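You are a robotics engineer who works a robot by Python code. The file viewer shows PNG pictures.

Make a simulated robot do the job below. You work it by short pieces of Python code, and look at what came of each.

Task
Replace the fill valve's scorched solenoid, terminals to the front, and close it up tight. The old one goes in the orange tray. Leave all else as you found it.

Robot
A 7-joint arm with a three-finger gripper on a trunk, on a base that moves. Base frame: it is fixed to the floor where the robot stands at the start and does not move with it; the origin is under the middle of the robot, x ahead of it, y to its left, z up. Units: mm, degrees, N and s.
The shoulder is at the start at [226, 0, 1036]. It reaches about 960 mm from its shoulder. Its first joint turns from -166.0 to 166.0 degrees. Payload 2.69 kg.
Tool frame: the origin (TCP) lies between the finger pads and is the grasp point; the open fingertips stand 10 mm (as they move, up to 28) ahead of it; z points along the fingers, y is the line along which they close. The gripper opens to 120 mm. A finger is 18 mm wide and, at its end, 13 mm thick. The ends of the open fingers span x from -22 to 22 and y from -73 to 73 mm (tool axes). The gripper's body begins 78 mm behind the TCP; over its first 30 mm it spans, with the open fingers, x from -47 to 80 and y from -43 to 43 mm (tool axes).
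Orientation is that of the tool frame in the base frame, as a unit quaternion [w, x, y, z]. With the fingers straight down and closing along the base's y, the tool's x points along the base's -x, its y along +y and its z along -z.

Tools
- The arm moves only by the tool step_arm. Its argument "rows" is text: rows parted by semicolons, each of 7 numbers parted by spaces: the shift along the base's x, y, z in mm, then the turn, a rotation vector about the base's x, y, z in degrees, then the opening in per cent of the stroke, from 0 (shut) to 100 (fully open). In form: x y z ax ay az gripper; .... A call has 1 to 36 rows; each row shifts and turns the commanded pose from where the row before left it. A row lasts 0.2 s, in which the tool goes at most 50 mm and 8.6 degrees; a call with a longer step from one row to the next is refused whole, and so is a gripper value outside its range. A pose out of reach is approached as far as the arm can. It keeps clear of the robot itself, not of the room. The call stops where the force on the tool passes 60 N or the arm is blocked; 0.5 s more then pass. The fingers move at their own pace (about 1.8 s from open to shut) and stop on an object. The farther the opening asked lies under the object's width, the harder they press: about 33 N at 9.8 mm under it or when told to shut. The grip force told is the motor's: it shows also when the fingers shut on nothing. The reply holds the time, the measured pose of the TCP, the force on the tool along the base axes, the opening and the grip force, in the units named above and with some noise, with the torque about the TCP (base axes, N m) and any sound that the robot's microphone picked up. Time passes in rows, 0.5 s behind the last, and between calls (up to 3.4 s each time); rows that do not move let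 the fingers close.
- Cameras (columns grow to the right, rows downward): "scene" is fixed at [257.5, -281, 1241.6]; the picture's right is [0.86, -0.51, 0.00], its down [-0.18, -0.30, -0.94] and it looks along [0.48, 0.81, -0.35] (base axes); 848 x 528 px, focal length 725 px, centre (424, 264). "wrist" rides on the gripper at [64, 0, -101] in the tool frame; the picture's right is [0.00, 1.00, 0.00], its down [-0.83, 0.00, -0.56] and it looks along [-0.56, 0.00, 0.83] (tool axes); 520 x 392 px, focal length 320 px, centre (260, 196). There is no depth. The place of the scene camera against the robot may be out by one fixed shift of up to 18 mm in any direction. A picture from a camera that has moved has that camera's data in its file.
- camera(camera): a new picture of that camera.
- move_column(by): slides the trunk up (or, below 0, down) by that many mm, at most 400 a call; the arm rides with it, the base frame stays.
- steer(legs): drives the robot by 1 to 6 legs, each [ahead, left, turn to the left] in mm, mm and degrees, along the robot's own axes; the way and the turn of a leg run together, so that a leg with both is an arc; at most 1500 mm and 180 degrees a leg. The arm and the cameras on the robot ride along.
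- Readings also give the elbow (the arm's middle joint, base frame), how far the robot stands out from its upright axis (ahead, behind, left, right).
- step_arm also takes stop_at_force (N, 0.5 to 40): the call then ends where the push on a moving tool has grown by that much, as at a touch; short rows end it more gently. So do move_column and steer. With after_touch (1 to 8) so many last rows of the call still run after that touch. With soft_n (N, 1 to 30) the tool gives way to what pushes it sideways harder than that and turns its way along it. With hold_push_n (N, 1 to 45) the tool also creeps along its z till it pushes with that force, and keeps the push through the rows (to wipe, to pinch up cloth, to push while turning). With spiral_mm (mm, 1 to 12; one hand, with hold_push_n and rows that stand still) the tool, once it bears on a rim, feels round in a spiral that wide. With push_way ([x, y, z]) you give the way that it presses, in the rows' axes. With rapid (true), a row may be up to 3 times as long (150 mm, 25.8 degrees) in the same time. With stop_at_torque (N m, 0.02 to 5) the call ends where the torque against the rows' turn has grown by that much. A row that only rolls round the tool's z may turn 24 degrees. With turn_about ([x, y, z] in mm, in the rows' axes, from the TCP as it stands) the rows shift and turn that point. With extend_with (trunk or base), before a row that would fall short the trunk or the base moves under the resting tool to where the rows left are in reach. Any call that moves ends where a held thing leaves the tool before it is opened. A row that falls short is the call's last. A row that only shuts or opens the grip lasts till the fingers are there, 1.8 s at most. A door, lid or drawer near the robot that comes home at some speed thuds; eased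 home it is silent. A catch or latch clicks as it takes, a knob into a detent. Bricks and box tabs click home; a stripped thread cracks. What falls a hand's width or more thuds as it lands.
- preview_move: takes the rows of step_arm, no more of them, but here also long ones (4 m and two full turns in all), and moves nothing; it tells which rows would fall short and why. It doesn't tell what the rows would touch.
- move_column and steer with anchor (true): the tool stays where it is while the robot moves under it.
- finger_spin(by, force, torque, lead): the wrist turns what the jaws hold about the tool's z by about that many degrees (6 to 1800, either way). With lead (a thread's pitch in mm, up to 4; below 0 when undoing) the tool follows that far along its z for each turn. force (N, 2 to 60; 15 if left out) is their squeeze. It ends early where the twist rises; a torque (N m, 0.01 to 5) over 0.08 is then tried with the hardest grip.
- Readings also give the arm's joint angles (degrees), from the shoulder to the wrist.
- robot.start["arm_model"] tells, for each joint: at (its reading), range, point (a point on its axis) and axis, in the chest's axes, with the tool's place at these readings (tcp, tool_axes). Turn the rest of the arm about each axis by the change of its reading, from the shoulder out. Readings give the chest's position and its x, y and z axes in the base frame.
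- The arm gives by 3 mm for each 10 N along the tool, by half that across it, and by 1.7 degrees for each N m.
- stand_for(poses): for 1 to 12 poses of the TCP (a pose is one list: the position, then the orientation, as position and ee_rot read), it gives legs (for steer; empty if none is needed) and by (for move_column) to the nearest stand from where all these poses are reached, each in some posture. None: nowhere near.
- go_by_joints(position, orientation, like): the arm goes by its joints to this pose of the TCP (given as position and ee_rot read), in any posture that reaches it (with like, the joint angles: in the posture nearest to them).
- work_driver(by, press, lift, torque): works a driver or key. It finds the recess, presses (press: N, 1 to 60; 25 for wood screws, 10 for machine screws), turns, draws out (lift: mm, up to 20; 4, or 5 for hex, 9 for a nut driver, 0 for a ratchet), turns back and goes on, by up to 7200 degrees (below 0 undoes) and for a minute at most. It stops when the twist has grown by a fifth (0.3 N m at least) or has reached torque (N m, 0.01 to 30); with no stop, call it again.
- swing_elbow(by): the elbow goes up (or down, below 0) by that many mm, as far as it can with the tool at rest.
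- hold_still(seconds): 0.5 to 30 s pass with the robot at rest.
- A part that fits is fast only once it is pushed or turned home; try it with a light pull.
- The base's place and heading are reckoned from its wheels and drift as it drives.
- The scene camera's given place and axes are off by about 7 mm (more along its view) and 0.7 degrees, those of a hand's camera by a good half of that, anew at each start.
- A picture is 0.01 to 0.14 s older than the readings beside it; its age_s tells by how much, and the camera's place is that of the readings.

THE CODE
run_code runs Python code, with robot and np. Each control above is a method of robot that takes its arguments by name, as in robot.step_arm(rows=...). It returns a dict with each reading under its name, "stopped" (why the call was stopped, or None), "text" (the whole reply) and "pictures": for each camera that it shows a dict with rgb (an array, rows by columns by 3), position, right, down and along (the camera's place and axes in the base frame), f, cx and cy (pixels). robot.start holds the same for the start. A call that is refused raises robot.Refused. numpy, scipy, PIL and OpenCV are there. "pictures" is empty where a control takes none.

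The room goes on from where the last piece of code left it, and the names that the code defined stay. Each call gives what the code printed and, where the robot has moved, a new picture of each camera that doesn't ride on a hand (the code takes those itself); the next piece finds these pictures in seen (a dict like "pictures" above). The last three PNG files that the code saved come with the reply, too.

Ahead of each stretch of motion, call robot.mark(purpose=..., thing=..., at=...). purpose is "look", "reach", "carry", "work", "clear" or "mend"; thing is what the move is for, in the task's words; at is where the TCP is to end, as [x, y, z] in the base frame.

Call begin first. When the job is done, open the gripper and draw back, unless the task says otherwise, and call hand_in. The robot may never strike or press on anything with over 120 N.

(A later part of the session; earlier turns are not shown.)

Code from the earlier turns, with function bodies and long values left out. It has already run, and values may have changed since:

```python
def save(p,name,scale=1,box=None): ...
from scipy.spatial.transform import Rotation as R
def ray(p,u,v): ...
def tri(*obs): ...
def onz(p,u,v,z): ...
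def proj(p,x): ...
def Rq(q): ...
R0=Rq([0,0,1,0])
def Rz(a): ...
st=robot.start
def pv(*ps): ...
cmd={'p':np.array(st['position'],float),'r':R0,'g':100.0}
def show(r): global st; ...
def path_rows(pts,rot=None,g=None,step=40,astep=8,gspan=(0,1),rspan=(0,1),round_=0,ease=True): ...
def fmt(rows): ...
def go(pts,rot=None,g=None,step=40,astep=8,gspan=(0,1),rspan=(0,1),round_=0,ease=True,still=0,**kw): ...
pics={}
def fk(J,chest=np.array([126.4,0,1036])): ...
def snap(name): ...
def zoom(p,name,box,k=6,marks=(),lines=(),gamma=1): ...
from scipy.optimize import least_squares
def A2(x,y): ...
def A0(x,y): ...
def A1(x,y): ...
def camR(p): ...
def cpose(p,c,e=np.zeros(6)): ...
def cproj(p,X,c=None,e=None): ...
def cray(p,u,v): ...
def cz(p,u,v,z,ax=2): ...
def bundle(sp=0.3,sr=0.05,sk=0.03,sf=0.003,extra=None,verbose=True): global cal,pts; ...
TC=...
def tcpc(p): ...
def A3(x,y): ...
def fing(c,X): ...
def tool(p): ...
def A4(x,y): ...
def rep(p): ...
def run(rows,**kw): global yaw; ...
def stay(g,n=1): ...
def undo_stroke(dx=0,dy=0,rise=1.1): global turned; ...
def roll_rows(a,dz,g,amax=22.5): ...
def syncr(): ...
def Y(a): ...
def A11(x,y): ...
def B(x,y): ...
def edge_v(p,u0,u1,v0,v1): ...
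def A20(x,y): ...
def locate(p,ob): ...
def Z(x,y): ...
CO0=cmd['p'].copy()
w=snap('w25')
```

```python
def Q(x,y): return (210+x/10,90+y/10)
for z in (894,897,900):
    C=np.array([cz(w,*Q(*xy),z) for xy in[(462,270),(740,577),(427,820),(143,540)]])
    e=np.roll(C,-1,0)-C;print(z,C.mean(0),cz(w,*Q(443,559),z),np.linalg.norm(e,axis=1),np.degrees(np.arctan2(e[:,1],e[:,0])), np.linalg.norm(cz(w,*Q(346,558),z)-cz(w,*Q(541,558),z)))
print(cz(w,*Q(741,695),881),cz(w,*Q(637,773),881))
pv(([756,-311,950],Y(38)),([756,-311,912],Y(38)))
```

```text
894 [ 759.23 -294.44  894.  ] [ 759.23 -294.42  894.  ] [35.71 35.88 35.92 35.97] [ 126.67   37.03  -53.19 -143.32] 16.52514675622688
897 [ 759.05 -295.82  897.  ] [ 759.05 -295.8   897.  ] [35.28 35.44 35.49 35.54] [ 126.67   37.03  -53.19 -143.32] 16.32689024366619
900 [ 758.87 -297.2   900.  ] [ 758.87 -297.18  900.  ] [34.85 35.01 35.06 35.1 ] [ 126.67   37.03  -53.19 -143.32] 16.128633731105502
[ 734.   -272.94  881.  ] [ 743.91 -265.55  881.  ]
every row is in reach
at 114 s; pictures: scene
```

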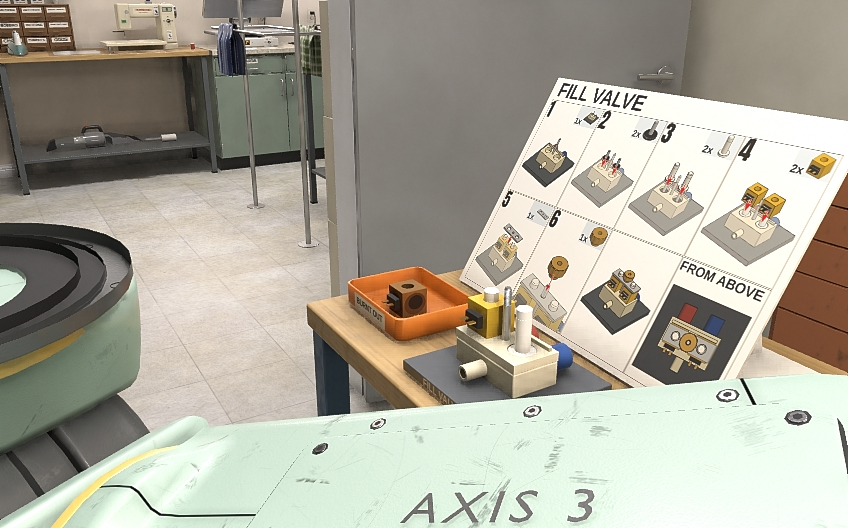

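```python
robot.mark(purpose='reach',thing="new solenoid",at=[759.4,-298,920])
r=go([[759.4,-298,955]],Y(36.4),g=44,step=25)
w=snap('w26');print(tcpc(w));zoom(w,'a.png',(190,70,340,190),7,gamma=1.5)
```

```text
t 116.5 pos [759.6, -296.4, 959.7] eul [ 0.   -0.36 36.62] F [0.5, -0.5, -0.5] T [0.0, -0.03, -0.01] w 53.0 gf 0.1 stop None
  J [65.2, 102.0, -82.2, 70.2, 98.9, -101.0, -30.0] elbow [405.8, -302.1, 1119.0] trunk [-616.0, -3.0]
  > joints allow a turn about the tool's z of: [210.0, -140.0]
  cmd [ 759.4 -298.   955. ]
(array([ 758.47, -298.24,  959.24]), array([-0.07, -0.3 , 36.91]))
at 116 s; pictures: scene, a.png
```

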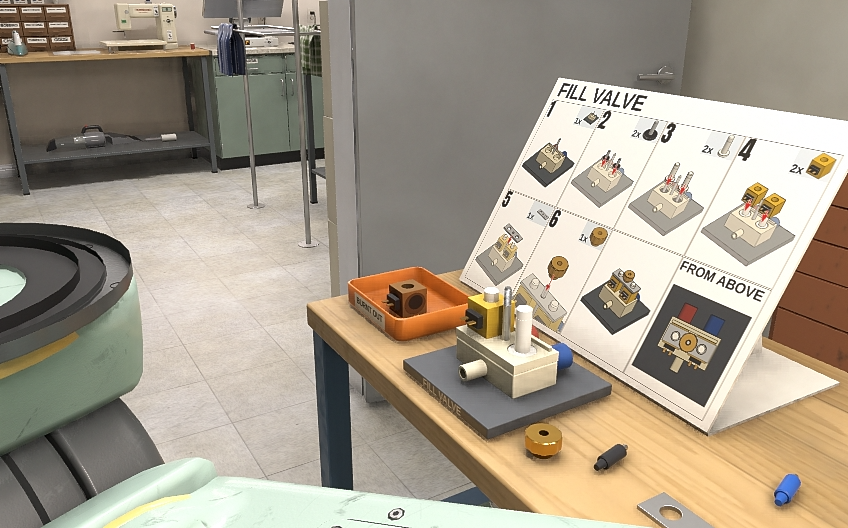

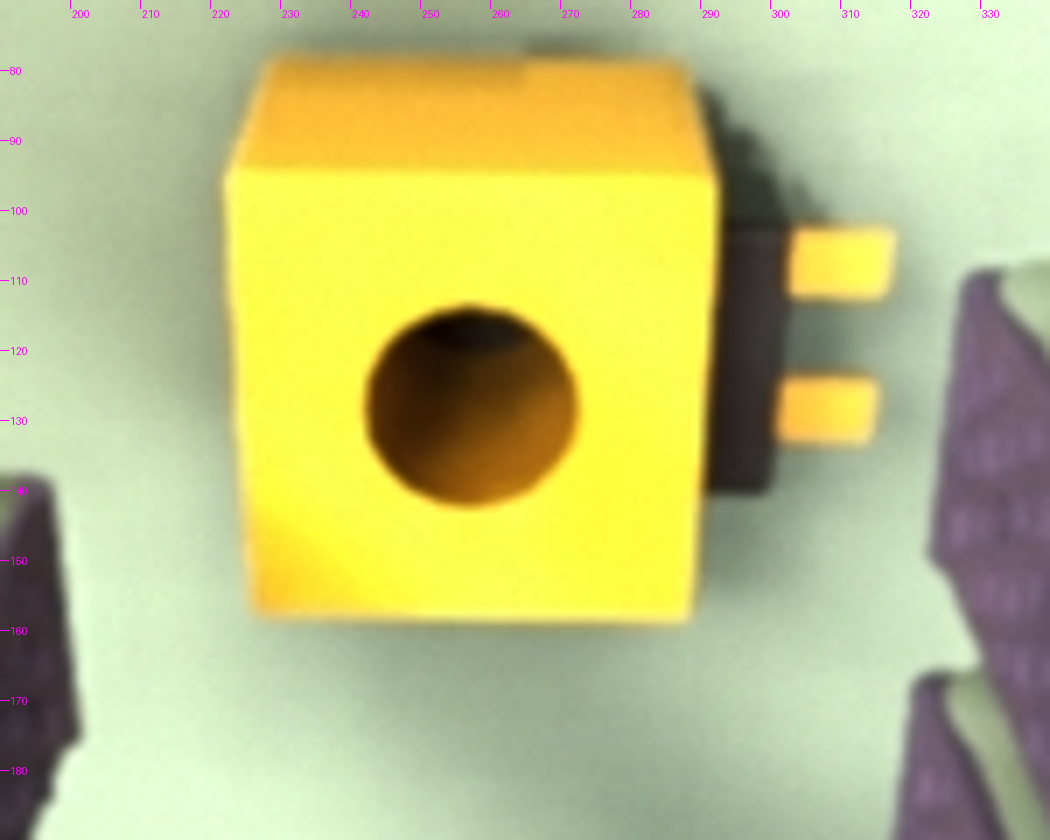

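```python
def Q2(x,y): return (190+x/7,70+y/7)
def ctri(*ob):
    A=np.zeros((3,3));b=np.zeros(3);rs=[cray(*o) for o in ob]
    for o,d in rs:
        M=np.eye(3)-np.outer(d,d);A+=M;b+=M@o
    x=np.linalg.solve(A,b);return x,[round(float(np.linalg.norm(np.cross(x-o,d))),2) for o,d in rs]
print(ctri((pics['w25'],*Q(443,559)),(w,*Q2(471,406))))
print(ctri((pics['w25'],*Q(741,695)),(w,*Q2(892,263))))
o,Rt=tool(w)
for z in (900,902,904,906):
    C=np.array([cz(w,*Q2(*xy),z) for xy in[(223,169),(719,176),(692,625),(251,616)]])
    e=np.roll(C,-1,0)-C;print(z,C.mean(0),(C.mean(0)-o)@Rt,np.linalg.norm(e,axis=1),np.degrees(np.arctan2(e[:,1],e[:,0])), np.linalg.norm(cz(w,*Q2(362,406),z)-cz(w,*Q2(580,406),z)))
for z in (888,891,893,895): print(z,(cz(w,*Q2(721,230),z)-o)@Rt,(cz(w,*Q2(704,496),z)-o)@Rt)
print(o)
p=pics['w23'];print(cz(TC,*A20(446,613),17.3),cz(TC,*A20(598,613),17.3),cz(TC,*A20(350,463),17.3),cz(TC,*A20(694,465),17.3),cz(TC,*A20(369,745),17.3),cz(TC,*A20(673,748),17.3))
```

```text
(array([ 758.2 , -300.81,  907.18]), [0.38, 0.38])
(array([ 734.35, -279.23,  892.83]), [0.19, 0.19])
900 [ 760.51 -299.31  900.  ] [-0.67 -2.01 59.25] [35.2  35.65 35.14 35.42] [ 126.45   36.84  -53.91 -143.07] 16.402056077994043
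902 [ 759.84 -299.77  902.  ] [ 0.13 -1.98 57.24] [34.76 35.2  34.7  34.98] [ 126.45   36.84  -53.91 -143.07] 16.197484814318585
904 [ 759.18 -300.22  904.  ] [ 0.92 -1.94 55.24] [34.32 34.76 34.26 34.54] [ 126.45   36.84  -53.91 -143.07] 15.992913550643062
906 [ 758.51 -300.68  906.  ] [ 1.72 -1.91 53.24] [33.88 34.31 33.83 34.1 ] [ 126.45   36.84  -53.91 -143.07] 15.788342286967719
888 [ 9.33 17.1  71.17] [-12.88  17.02  71.29]
891 [10.27 16.82 68.17] [-11.56  16.74  68.28]
893 [10.9  16.63 66.16] [-10.67  16.55  66.28]
895 [11.52 16.44 64.16] [-9.79 16.36 64.28]
[ 758.47 -298.24  959.24]
[ 0.73 -7.9  17.3 ] [ 0.86  7.89 17.3 ] [ 17.03 -16.75  17.3 ] [17.05 16.6  17.3 ] [-15.82 -16.93  17.3 ] [-15.91  16.82  17.3 ]
at 116 s; pictures: none, as the robot has not moved
```

```python
for z in (889,891,893): print(z,(cz(w,*Q2(892,263),z)-o)@Rt,(cz(w,*Q2(876,411),z)-o)@Rt)
tgt=cmd['p']+[-0.1,-2.5,-34.8]
robot.mark(purpose='reach',thing="new solenoid",at=list(tgt))
r=go([tgt+[0,0,18],tgt],R.from_rotvec([0,0.25,-0.3],degrees=True)*cmd['r'],step=10,stop_at_force=6)
w=snap('w27');print(tcpc(w));zoom(w,'a.png',(130,40,390,260),4)
```

```text
889 [ 7.17 30.39 70.17] [-4.94 30.33 70.23]
891 [ 7.82 30.04 68.17] [-4.15 29.98 68.23]
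893 [ 8.48 29.69 66.16] [-3.35 29.64 66.23]
t 118.3 pos [759.3, -300.3, 924.2] eul [ 0.14  0.07 36.36] F [-0.5, -0.4, -0.8] T [-0.04, -0.01, 0.02] w 53.0 gf 0.1 stop None
  J [65.8, 99.7, -84.5, 71.7, 97.6, -98.5, -29.4] elbow [402.3, -309.0, 1103.6] trunk [-616.0, -3.0]
  > joints allow a turn about the tool's z of: [200.0, -140.0]
  cmd [ 759.3 -300.5  920.2]
(array([ 757.48, -300.35,  923.73]), array([ 0.21,  0.24, 36.66]))
at 118 s; pictures: scene, a.png
```

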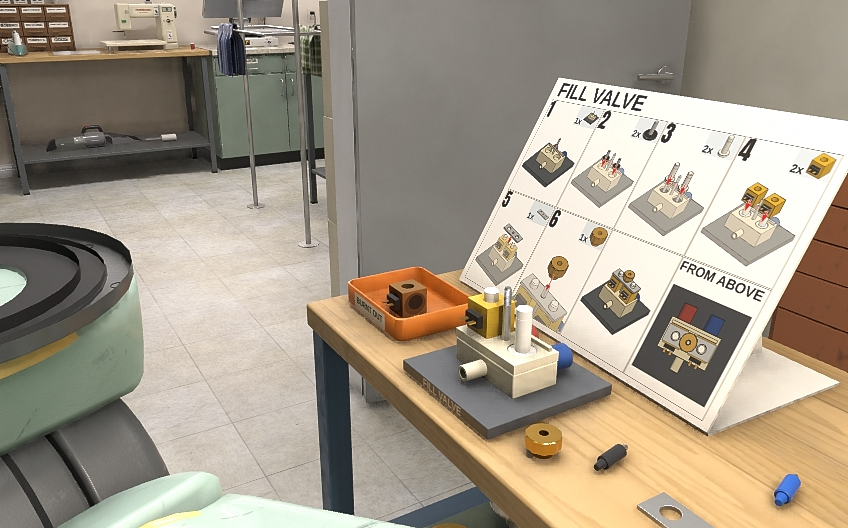

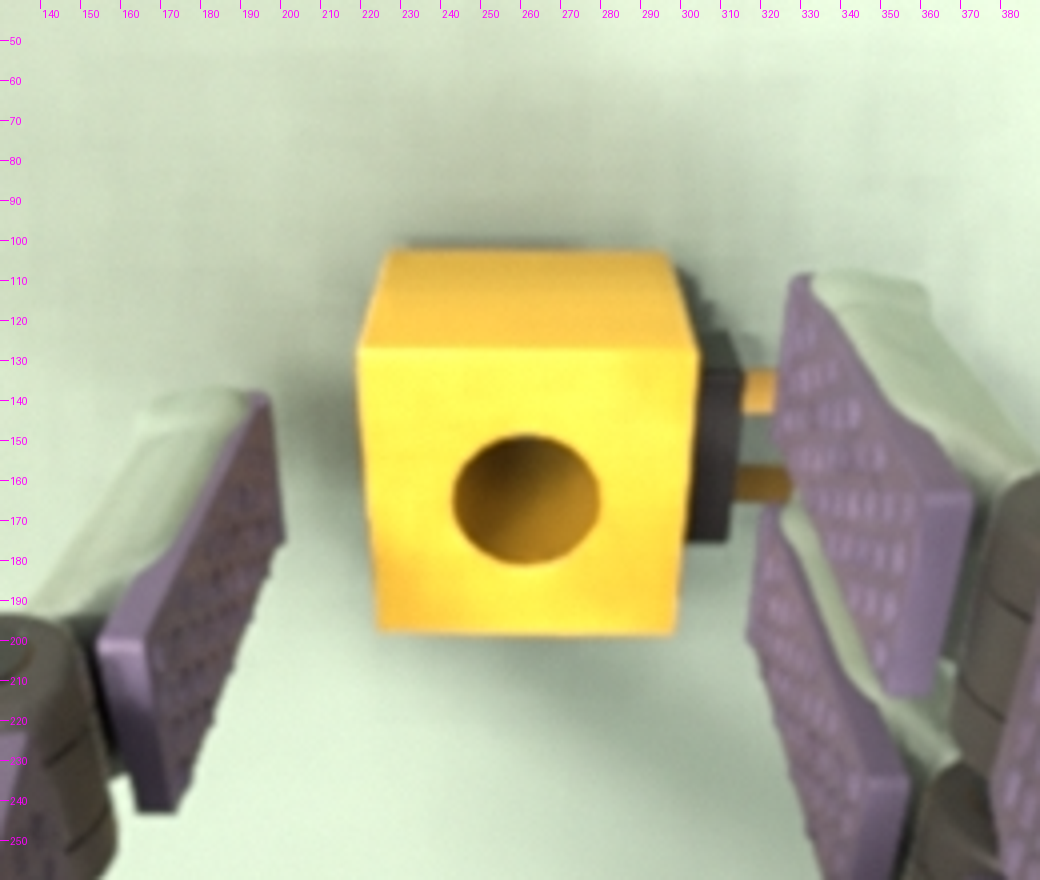

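```python
r=run([[0,0,0.3,0,0,0,21]]+stay(21,3))
w=snap('w28')
assert 32<r['width']<35.5
syncr()
robot.mark(purpose='carry',thing="new solenoid",at=list(CO0))
p=cmd['p']
r=go([[p[0],p[1],1000],[670,0,1028],[655,231.4,1028],[655,231.4,1009]],Y(91.0),rspan=(0.08,0.8),round_=60,step=42)
w=snap('w29');print(tcpc(w));zoom(w,'a.png',(130,10,390,230),4,marks=[cproj(w,x) for x in pts.values()]);zoom(pics['w23'],'b.png',(130,10,390,230),4)
```

```text
t 120.0 pos [759.3, -300.3, 924.1] eul [ 0.14  0.07 36.36] F [0.2, -0.1, -0.5] T [-0.01, -0.01, 0.0] w 34.0 gf 29.8 stop None
  J [65.8, 99.7, -84.5, 71.8, 97.6, -98.4, -29.4] elbow [402.3, -309.0, 1103.6] trunk [-616.0, -3.0]
  > mean force: [-0.52, 0.06, -0.01]
  > joints allow a turn about the tool's z of: [200.0, -140.0]
  cmd [ 759.3 -300.5  920.5] yaw 220.4
t 124.1 pos [653.4, 231.9, 1009.6] eul [ 0.    0.   90.97] F [0.0, 0.0, 0.0] T [-0.03, -0.01, 0.01] w 34.0 gf 29.2 stop None
  J [24.7, 112.4, -78.1, 97.3, 113.9, -98.0, -14.2] elbow [537.4, -106.2, 1181.7] trunk [-616.0, -3.0]
  > joints allow a turn about the tool's z of: [190.0, -160.0]
  cmd [ 655.   231.4 1009. ]
(array([ 651.96,  229.32, 1010.32]), array([-0.01, -0.02, 91.12]))
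at 124 s; pictures: scene, a.png, b.png
```

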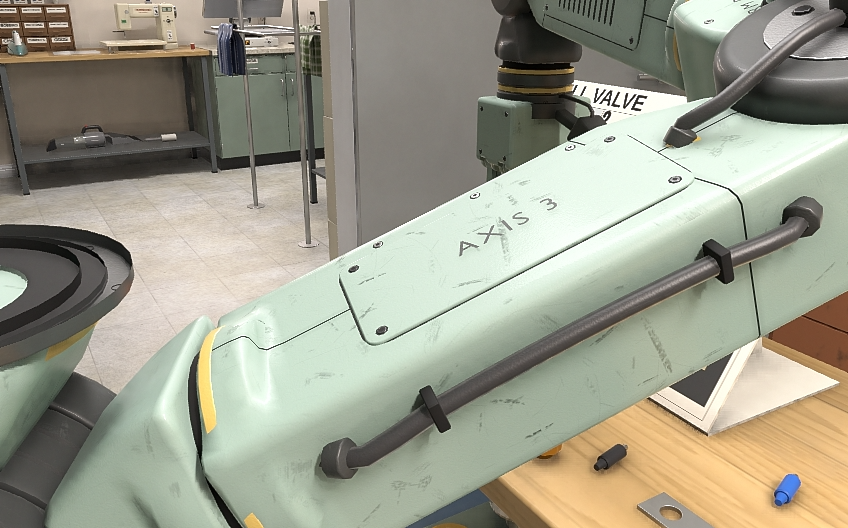

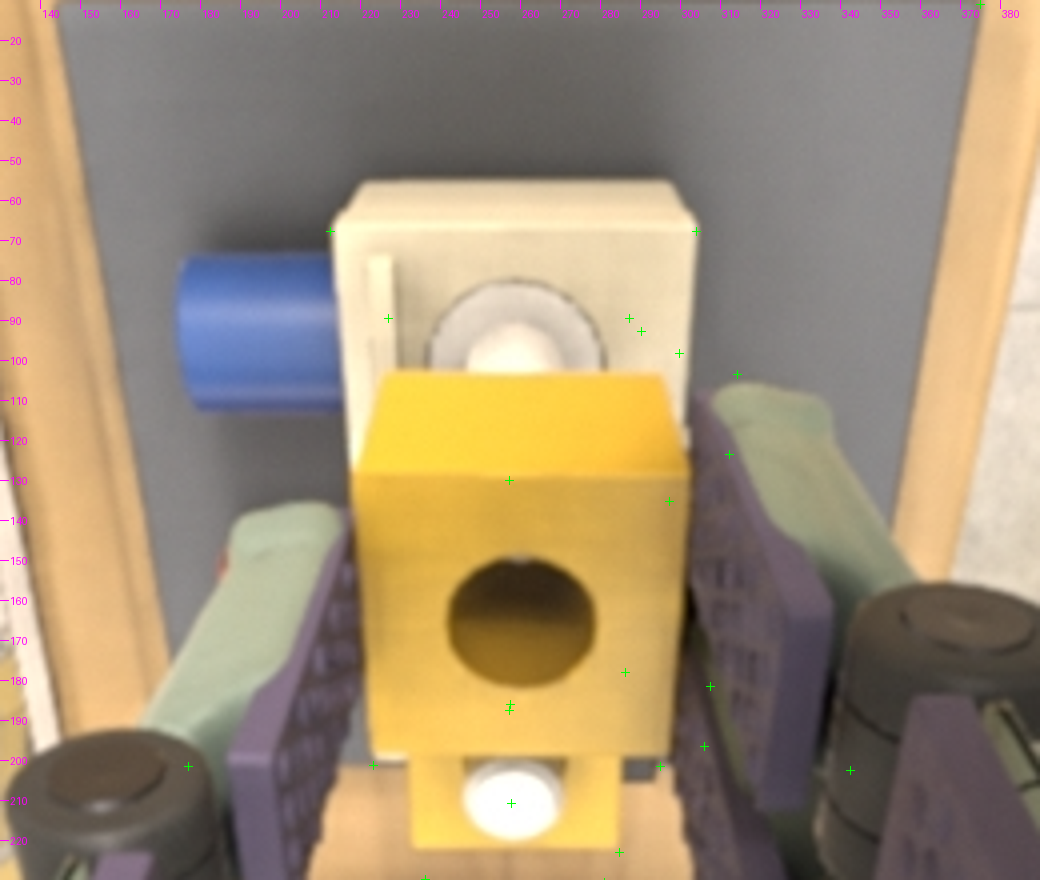

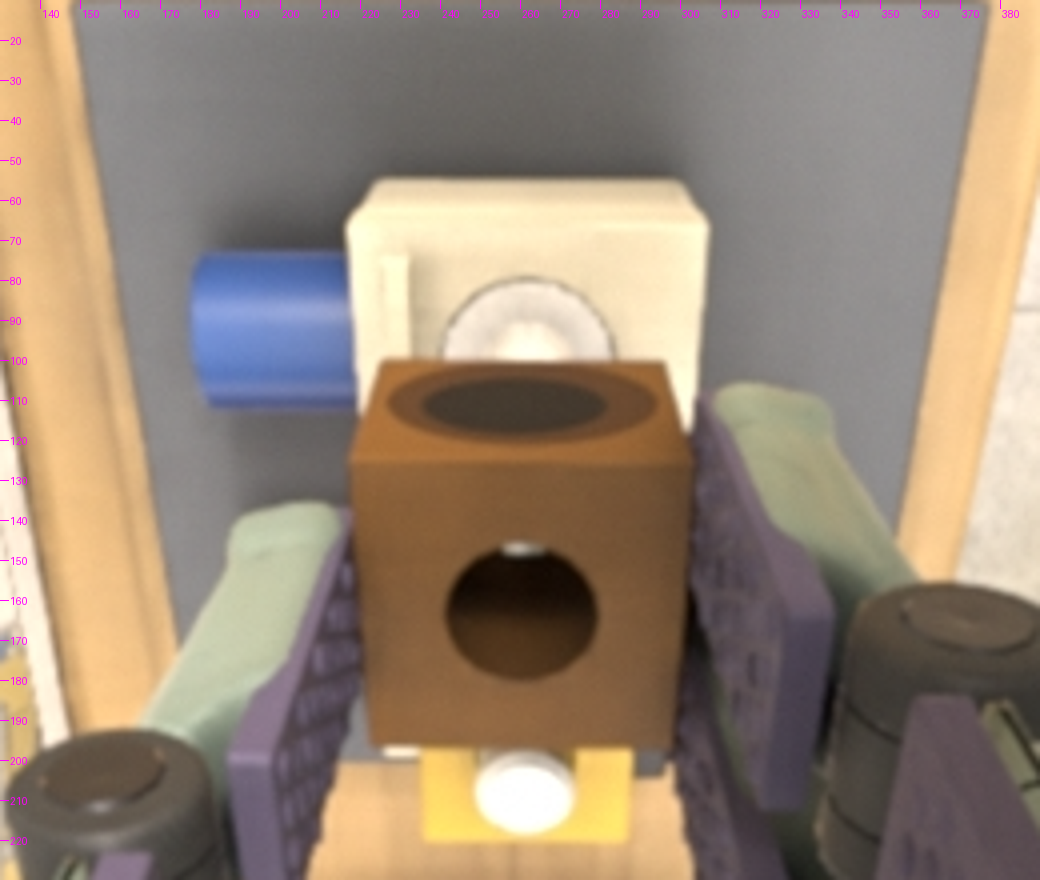

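```python
locate(w,dict(bodyBR=A20(333,224),bodyFR=A20(697,228),tubeL=A20(513,805),coilL_FL=A20(618,848)))
locate(pics['w23'],dict(bodyBR=A20(347,223),bodyFR=A20(709,226),tubeL=A20(525,799),coilL_FL=A20(630,843)))
locate(pics['w22'],dict(bodyBR=Z(292,197),bodyFR=Z(758,198),stud=Z(523,830),tubeR=Z(524,541),coilL_FR=Z(667,755),bodyBL=Z(353,812)))
for k,top,bot,zt in(('w23',A20(522,613),[A20(380,362),A20(667,362)],17.3),('w29',A20(522,622),[A20(381,371),A20(663,374)],17.8)):
    o,Rt=tool(pics[k]);h=cz(TC,*top,zt);b=np.array([cz(TC,*q,zt+32.3) for q in bot]);hb=b.mean(0)-[17,0,0]
    print(k,h,b,o+Rt@h,o+Rt@hb)
print(pts['tubeR'])
```

```text
tool [ 652.06  229.91 1010.11] [-0.02 -0.05 91.19] fk [ 2.02  1.3  -0.71] read [ 1.34  1.99 -0.51] cmd [ 2.94  1.49 -1.11]
tool [ 654.16  229.98 1011.68] [ 0.07  0.01 91.32] fk [ 1.74  1.48 -1.07] read [1.74 1.22 0.62] cmd [ 0.84  1.42 -0.38]
tool [654.12 229.93 962.18] [ 0.19  0.01 91.26] fk [ 1.82  1.87 -2.6 ] read [ 2.88  1.97 -0.68] cmd [ 0.88  1.47 -2.88]
w23 [ 0.8  0.  17.3] [[ 17.   -17.09  49.6 ]
 [ 17.2   16.76  49.6 ]] [654.16 229.18 994.38] [654.27 229.88 962.08]
w29 [-0.53  0.   17.8 ] [[ 15.78 -17.09  50.1 ]
 [ 15.62  16.43  50.1 ]] [652.05 230.45 992.31] [652.37 231.26 960.01]
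[653.92 229.82 953.86]
at 124 s; pictures: none, as the robot has not moved
```

```python
robot.mark(purpose='carry',thing="new solenoid",at=[656.8,230.45,960])
rows=[[1.8,-0.95,-1.5,0,0,0,21],[0,0,-2,0,0,0,21],[0,0,-2,0,0,0,21],[0,0,-2,0,0,0,21],[0,0,-2.5,0,0,0,21],[0,0,-3,0,0,0,21],[0,0,-3,0,0,0,21]]
r=run(rows+stay(21,2),stop_at_force=5)
w=snap('w30');print(tcpc(w));zoom(w,'a.png',(130,10,390,230),4,marks=[cproj(w,x) for x in pts.values()])
```

```text
t 126.1 pos [656.2, 231.1, 996.4] eul [-0.08 -0.08 90.97] F [0.3, -0.5, -1.1] T [-0.01, 0.01, -0.01] w 34.0 gf 29.3 stop None
  J [24.7, 111.0, -79.1, 98.2, 112.4, -97.0, -14.0] elbow [542.2, -106.4, 1172.1] trunk [-616.0, -3.0]
  > mean force: [-0.24, 0.04, -1.16]
  > joints allow a turn about the tool's z of: [190.0, -160.0]
  cmd [656.8  230.45 993.  ] yaw 220.4
(array([654.94, 230.71, 996.08]), array([-0.09, -0.07, 91.18]))
at 126 s; pictures: scene, a.png
```

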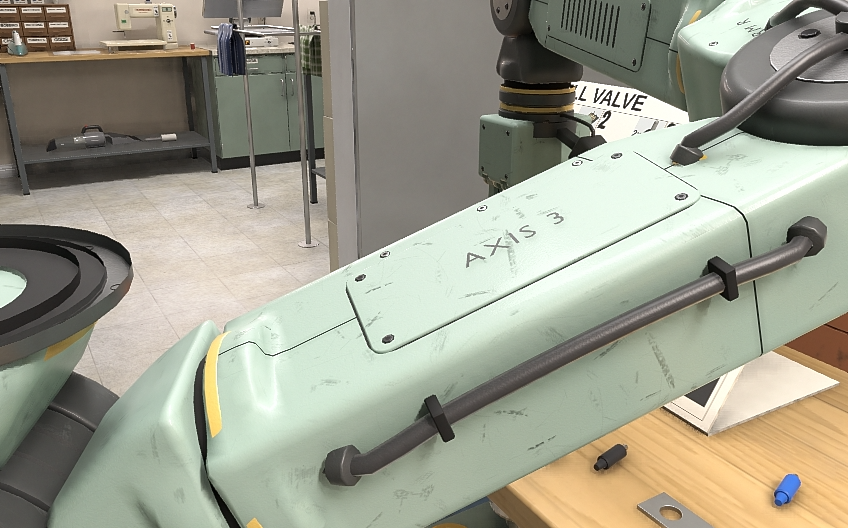

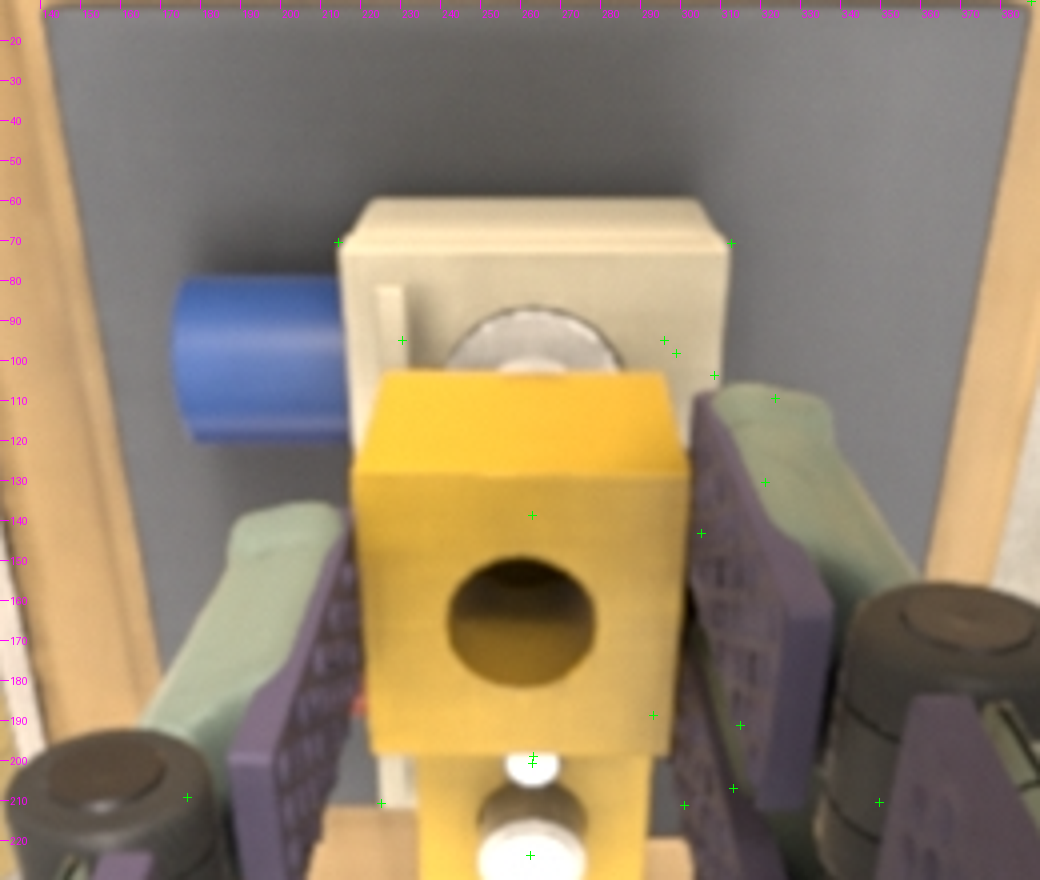

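```python
rows=[[-0.35,-0.15,-5,0,0,0,21],[-0.35,-0.15,-5,0,0,0,21],[0,0,-5,0,0,0,21],[0,0,-5,0,0,0,21],[0,0,-4,0,0,0,21],[0,0,-3,0,0,0,21]]+[[0,0,-2,0,0,0,21]]*6
r=run(rows+stay(21,2),stop_at_force=6)
w=snap('w31');print(tcpc(w));zoom(w,'a.png',(130,40,390,260),4,marks=[cproj(w,x) for x in pts.values()])
```

```text
t 128.4 pos [656.0, 230.0, 969.5] eul [ 0.    0.   90.97] F [0.0, 0.0, -1.0] T [-0.04, -0.01, 0.01] w 34.0 gf 29.7 stop stopped in row 9: the force on the tool changed by as much as was asked; the commanded pose now lies on the row's line, as far along as the tool got
  J [25.1, 109.3, -81.2, 100.3, 110.6, -94.8, -13.3] elbow [547.4, -113.9, 1162.7] trunk [-616.0, -2.0]
  > joints allow a turn about the tool's z of: [190.0, -160.0]
  > stopped in row 9: the force on the tool changed by as much as was asked; the commanded pose now lies on the row's line, as far along as the tool got
  cmd [656.  230.  969.5] yaw 220.4
(array([655.09, 228.53, 969.46]), array([-0.03,  0.03, 91.13]))
at 128 s; pictures: scene, a.png
```

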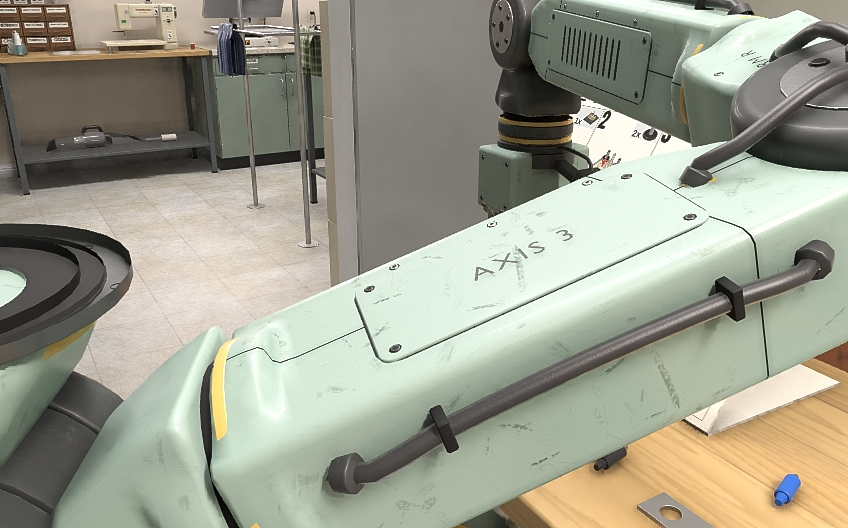

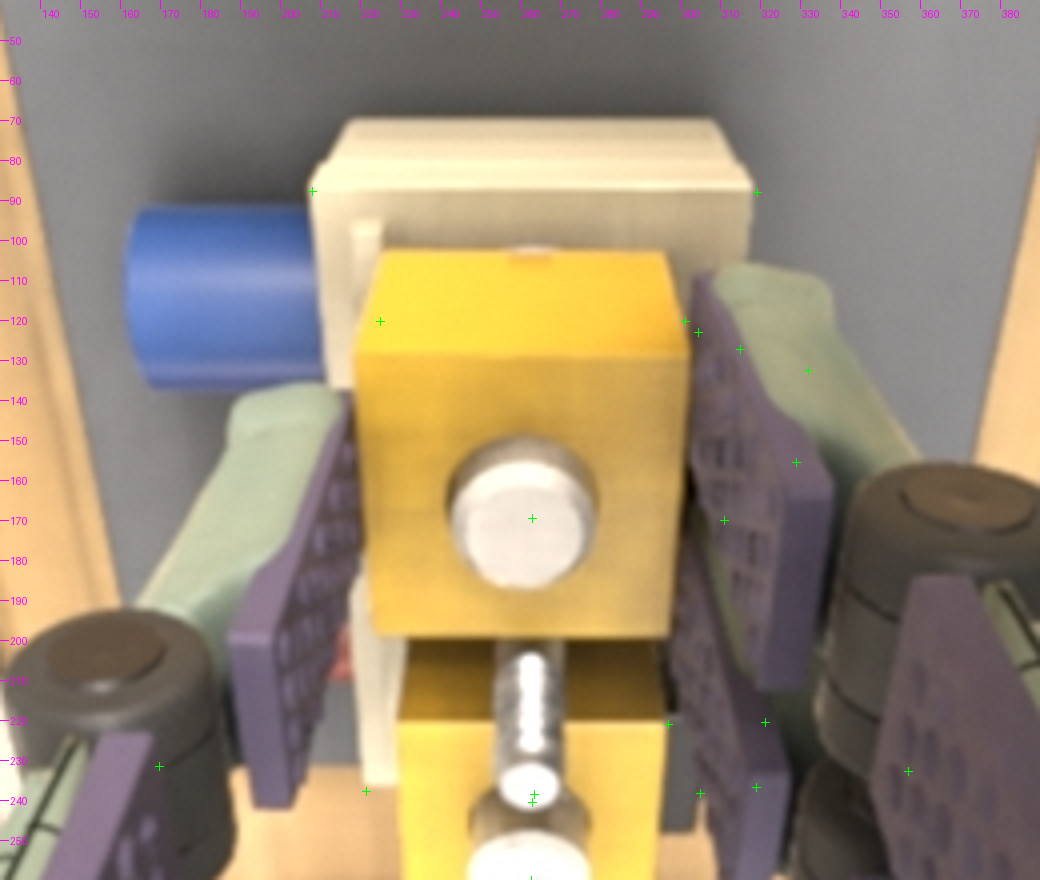

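```python
locate(w,dict(bodyBR=Z(308,189),bodyFR=Z(755,189),stud=Z(530,787),coilL_FR=Z(667,721),bodyBL=Z(361,785)))
cmd['p']=np.array([656.1,230.15,967.5])
rows=[[-1.4,0,0,0,0,0,21],[0,0,-1,0,0,0,21]]+[[0,0,-1.6,0,0,0,21]]*8
r=run(rows+stay(21,2),stop_at_force=6)
w=snap('w32');print(tcpc(w));zoom(w,'a.png',(130,40,390,260),4,marks=[cproj(w,x) for x in pts.values()])
```

```text
tool [654.67 228.84 969.98] [-0.01 -0.01 91.19] fk [ 1.95  1.43 -3.  ] read [ 1.33  1.16 -0.48] cmd [ 1.33  1.16 -0.48]
t 130.8 pos [654.0, 231.8, 965.2] eul [ 0.    0.   90.97] F [0.8, 0.0, -0.2] T [-0.02, 0.01, -0.03] w 34.0 gf 29.1 stop stopped in row 10: the force on the tool changed by as much as was asked; the commanded pose now lies on the row's line, as far along as the tool got
  J [25.1, 108.7, -81.2, 100.9, 110.1, -94.6, -12.9] elbow [546.3, -116.6, 1160.4] trunk [-616.0, -2.0]
  > joints allow a turn about the tool's z of: [190.0, -160.0]
  > stopped in row 10: the force on the tool changed by as much as was asked; the commanded pose now lies on the row's line, as far along as the tool got
  cmd [654.  231.8 965.2] yaw 220.4
(array([653.86, 229.66, 965.25]), array([-0.07, -0.04, 91.13]))
at 131 s; pictures: scene, a.png
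```

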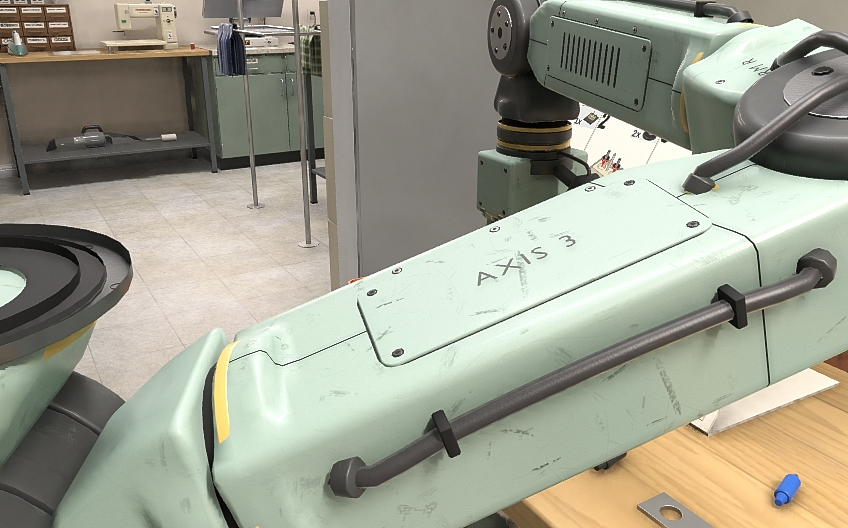

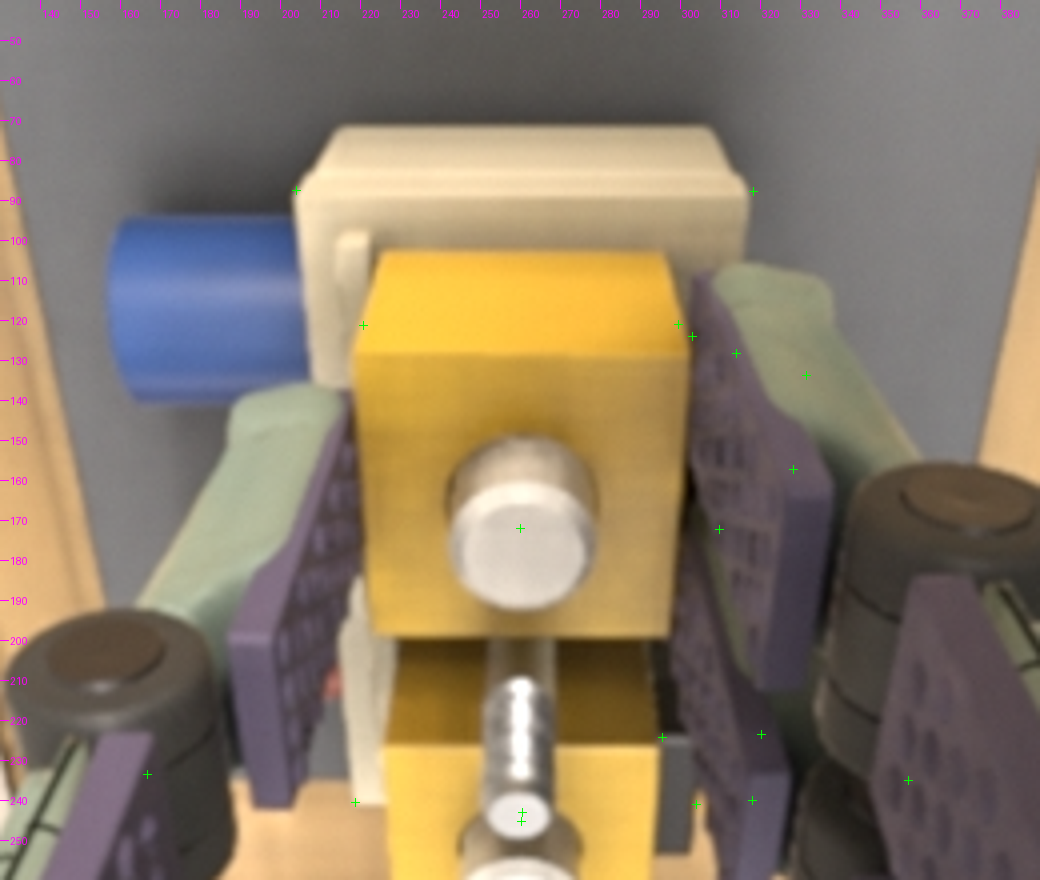

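```python
locate(w,dict(bodyBR=Z(293,197),bodyFR=Z(750,198),stud=Z(519,816),coilL_FR=Z(658,746),bodyBL=Z(350,803)))
cmd['p']=np.array([654.7,230.15,963.5])
robot.mark(purpose='work',thing="new solenoid",at=[654.7,230.15,961])
r=run([[0.2,0,-1.5,0,0,0,21],[0,0,-1.2,0,0,0,21]]+stay(21,2))
robot.mark(purpose='clear',thing="new solenoid",at=[654.9,230.15,1020])
r=run(stay(42,1))
w=snap('w33');zoom(w,'b.png',(130,40,390,260),4)
syncr()
robot.mark(purpose='reach',thing="fill valve's retaining plate",at=[645,5,880])
r=go([[654.9,230.15,1025],[650,130,1025],[645,5,960],[645,5,900]],R.from_euler('xyz',[0,0.1,180.9],degrees=True)*R0,g=86,gspan=(0.2,1),rspan=(0.15,0.9),round_=35,step=32)
w=snap('w34');print(tcpc(w));zoom(w,'a.png',(80,50,440,270),3)
s=robot.camera(camera='scene')['pictures']['scene'];zoom(s,'c.png',(440,260,590,410),7,gamma=0.9)
```

```text
tool [653.41 228.97 965.18] [-0.05 -0.06 91.23] fk [ 1.35  2.32 -2.52] read [0.59 2.83 0.02] cmd [0.59 2.83 0.02]
t 131.7 pos [655.8, 231.0, 964.6] eul [ 0.    0.   90.97] F [0.7, -0.1, 2.4] T [-0.02, 0.05, 0.02] w 34.0 gf 29.2 stop None
  J [25.1, 108.6, -81.3, 100.9, 110.0, -94.6, -12.9] elbow [545.5, -112.7, 1161.1] trunk [-616.0, -2.0]
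  > mean force: [0.38, -0.41, 0.87]
  > joints allow a turn about the tool's z of: [190.0, -160.0]
  cmd [654.9  230.15 960.8 ] yaw 220.4
t 132.5 pos [655.6, 231.0, 962.7] eul [ 0.    0.   90.97] F [-1.2, -0.3, 0.3] T [0.02, 0.0, 0.0] w 50.6 gf 0.1 stop None
  J [25.1, 108.6, -81.4, 100.9, 109.9, -94.5, -12.9] elbow [550.3, -111.7, 1157.7] trunk [-616.0, -2.0]
  > mean force: [-0.05, 0.03, 0.76]
  > joints allow a turn about the tool's z of: [190.0, -160.0]
  cmd [654.9  230.15 960.8 ] yaw 220.4
t 136.7 pos [645.9, 6.2, 901.8] eul [   0.23    0.23 -179.2 ] F [0.4, 0.7, -0.1] T [0.01, 0.02, 0.0] w 103.7 gf 0.0 stop None
  J [59.5, 99.3, -80.0, 118.3, 102.7, -94.3, -120.8] elbow [433.2, -288.4, 1104.3] trunk [-616.0, -2.0]
  > joints allow a turn about the tool's z of: [300.0, -50.0]
  cmd [645.   5. 900.]
(array([643.56,   5.59, 902.19]), array([   0.15,    0.19, -178.88]))
at 137 s; pictures: scene, b.png, a.png, c.png
```

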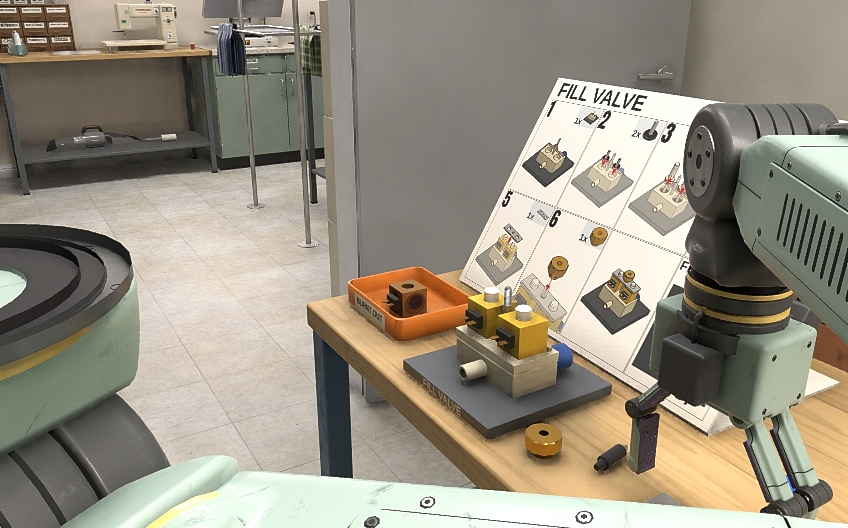

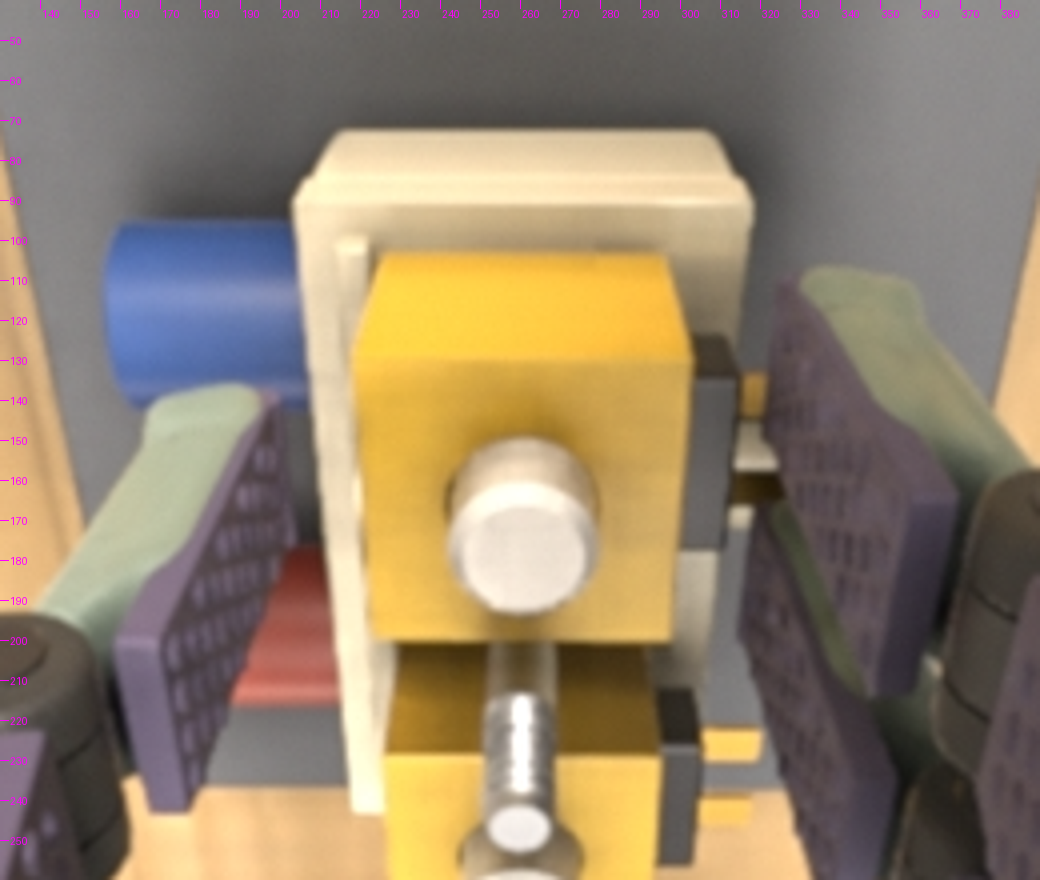

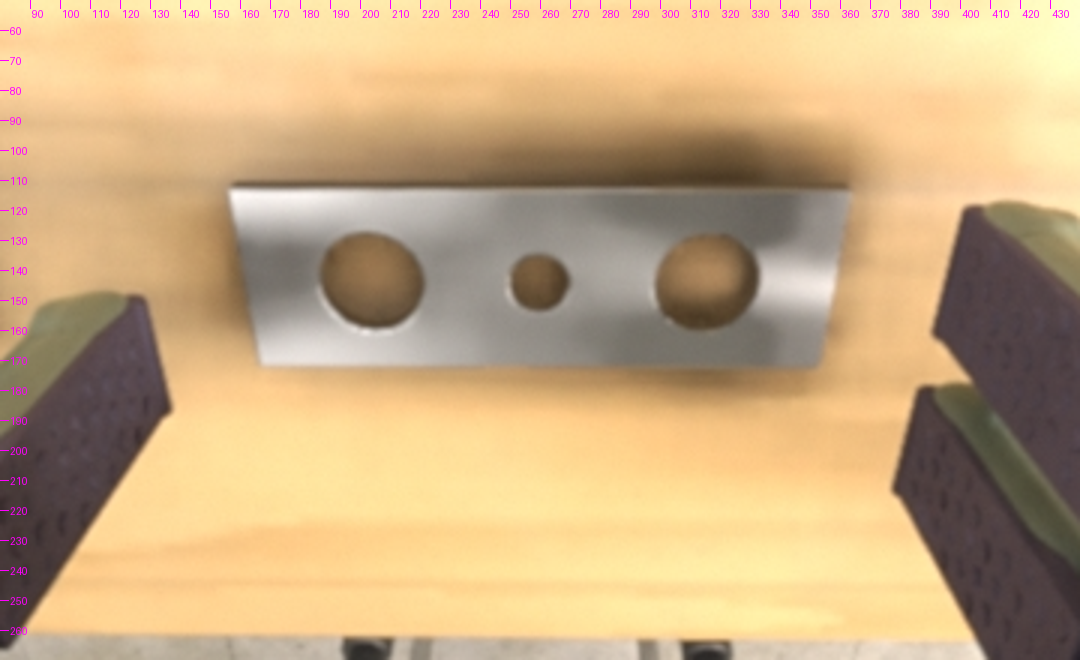

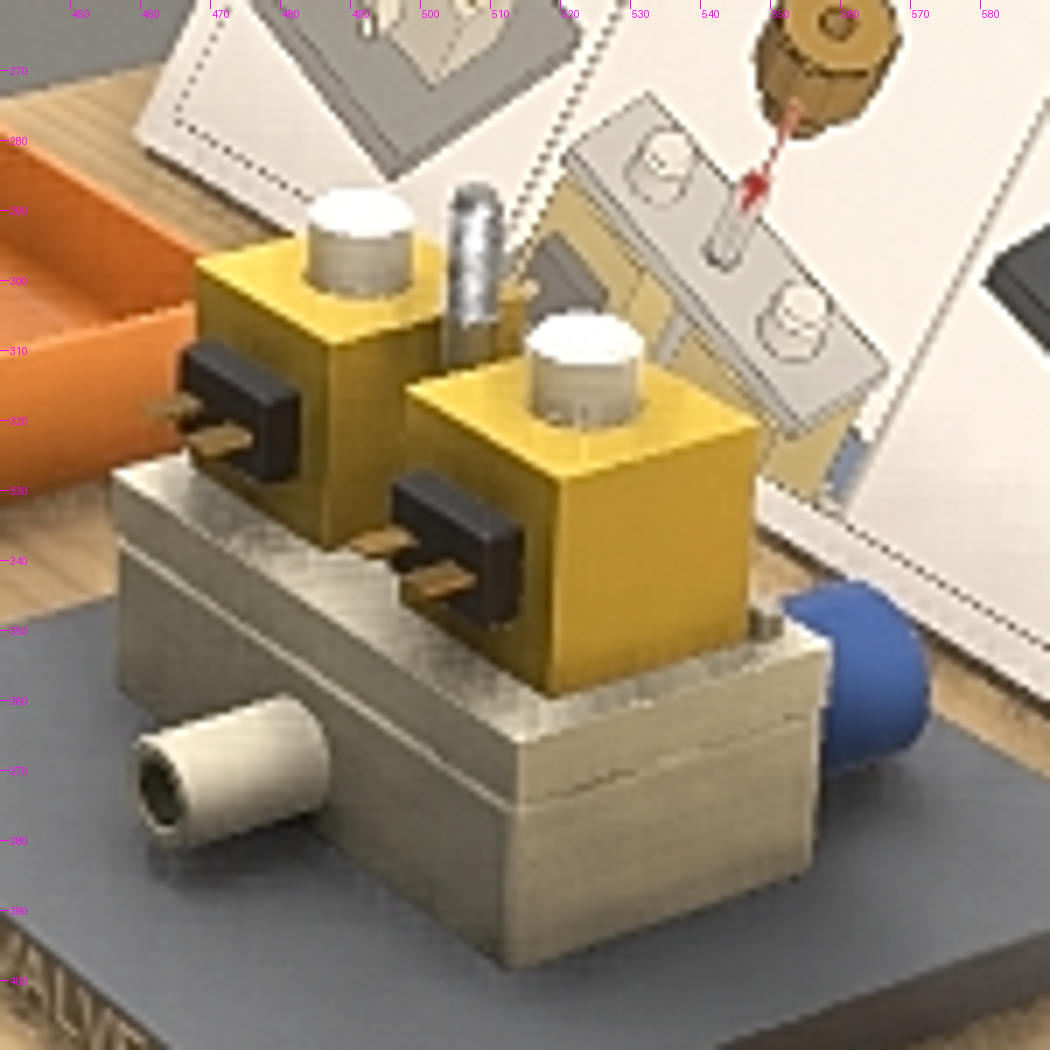

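```python
def plate_tool(c):
    M=np.array([[15,-46,0],[15,46,0],[-15,-46,0],[-15,46,0]],float)
    f=lambda x:np.r_[(cproj(TC,R.from_euler('xyz',x[3:],degrees=True).apply(M)+x[:3])-np.array(c)).ravel()/0.4,x[3:5]/0.5]
    sol=least_squares(f,[0,0,20,0,0,0]);print('plate in tool',sol.x,'cost',sol.cost);return sol.x
plate_tool([B(180,253),B(906,257),B(220,450),B(861,453)])
plate_tool([B(190,246),B(907,251),B(230,438),B(864,443)])
x=plate_tool([B(229,189),B(852,191),B(261,367),B(819,368)])
d=Rq(st['ee_rot']).apply([x[0],x[1],0]);print(d)
tgt=np.array([645+d[0],5+d[1],878.6])
robot.mark(purpose='reach',thing="fill valve's retaining plate",at=list(tgt))
r=go([tgt],g=82,step=8,stop_at_force=8)
r=run(stay(70,4))
w=snap('w35');print(tcpc(w));zoom(w,'a.png',(80,50,440,270),3)
s=robot.camera(camera='scene')['pictures']['scene'];zoom(s,'c.png',(590,420,730,528),8,gamma=0.8)
```

```text
plate in tool [ 0.22  0.09 12.76  0.4  -0.22  0.12] cost 1.088283211701055
plate in tool [ 0.41  0.77 14.9  -0.03  0.35  0.  ] cost 1.798095712554038
plate in tool [ 0.23 -0.42 37.18  0.2   0.01 -0.15] cost 0.31760181902424583
[ 0.22  0.42 -0.  ]
t 138.0 pos [645.0, 6.0, 878.9] eul [   0.12    0.23 -179.31] F [-1.0, -1.1, -0.3] T [-0.03, 0.02, 0.0] w 99.1 gf 0.1 stop None
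  J [59.4, 98.1, -82.7, 119.0, 100.4, -92.4, -120.5] elbow [436.7, -287.7, 1095.8] trunk [-616.0, -2.0]
  > joints allow a turn about the tool's z of: [300.0, -50.0]
  cmd [645.22   5.42 878.6 ]
t 139.4 pos [646.3, 5.5, 881.1] eul [  -0.11    0.23 -179.2 ] F [-0.3, 2.1, 3.1] T [0.04, 0.04, -0.01] w 91.9 gf 26.8 stop None
  J [59.4, 98.1, -82.5, 119.0, 100.5, -92.5, -120.5] elbow [436.7, -287.7, 1095.8] trunk [-616.0, -2.0]
  > mean force: [-0.39, 0.77, 1.93]
  > joints allow a turn about the tool's z of: [300.0, -50.0]
  cmd [645.22   5.42 878.6 ] yaw 220.4
(array([645.1 ,   6.4 , 880.96]), array([   0.07,    0.22, -178.93]))
at 139 s; pictures: scene, a.png, c.png
```

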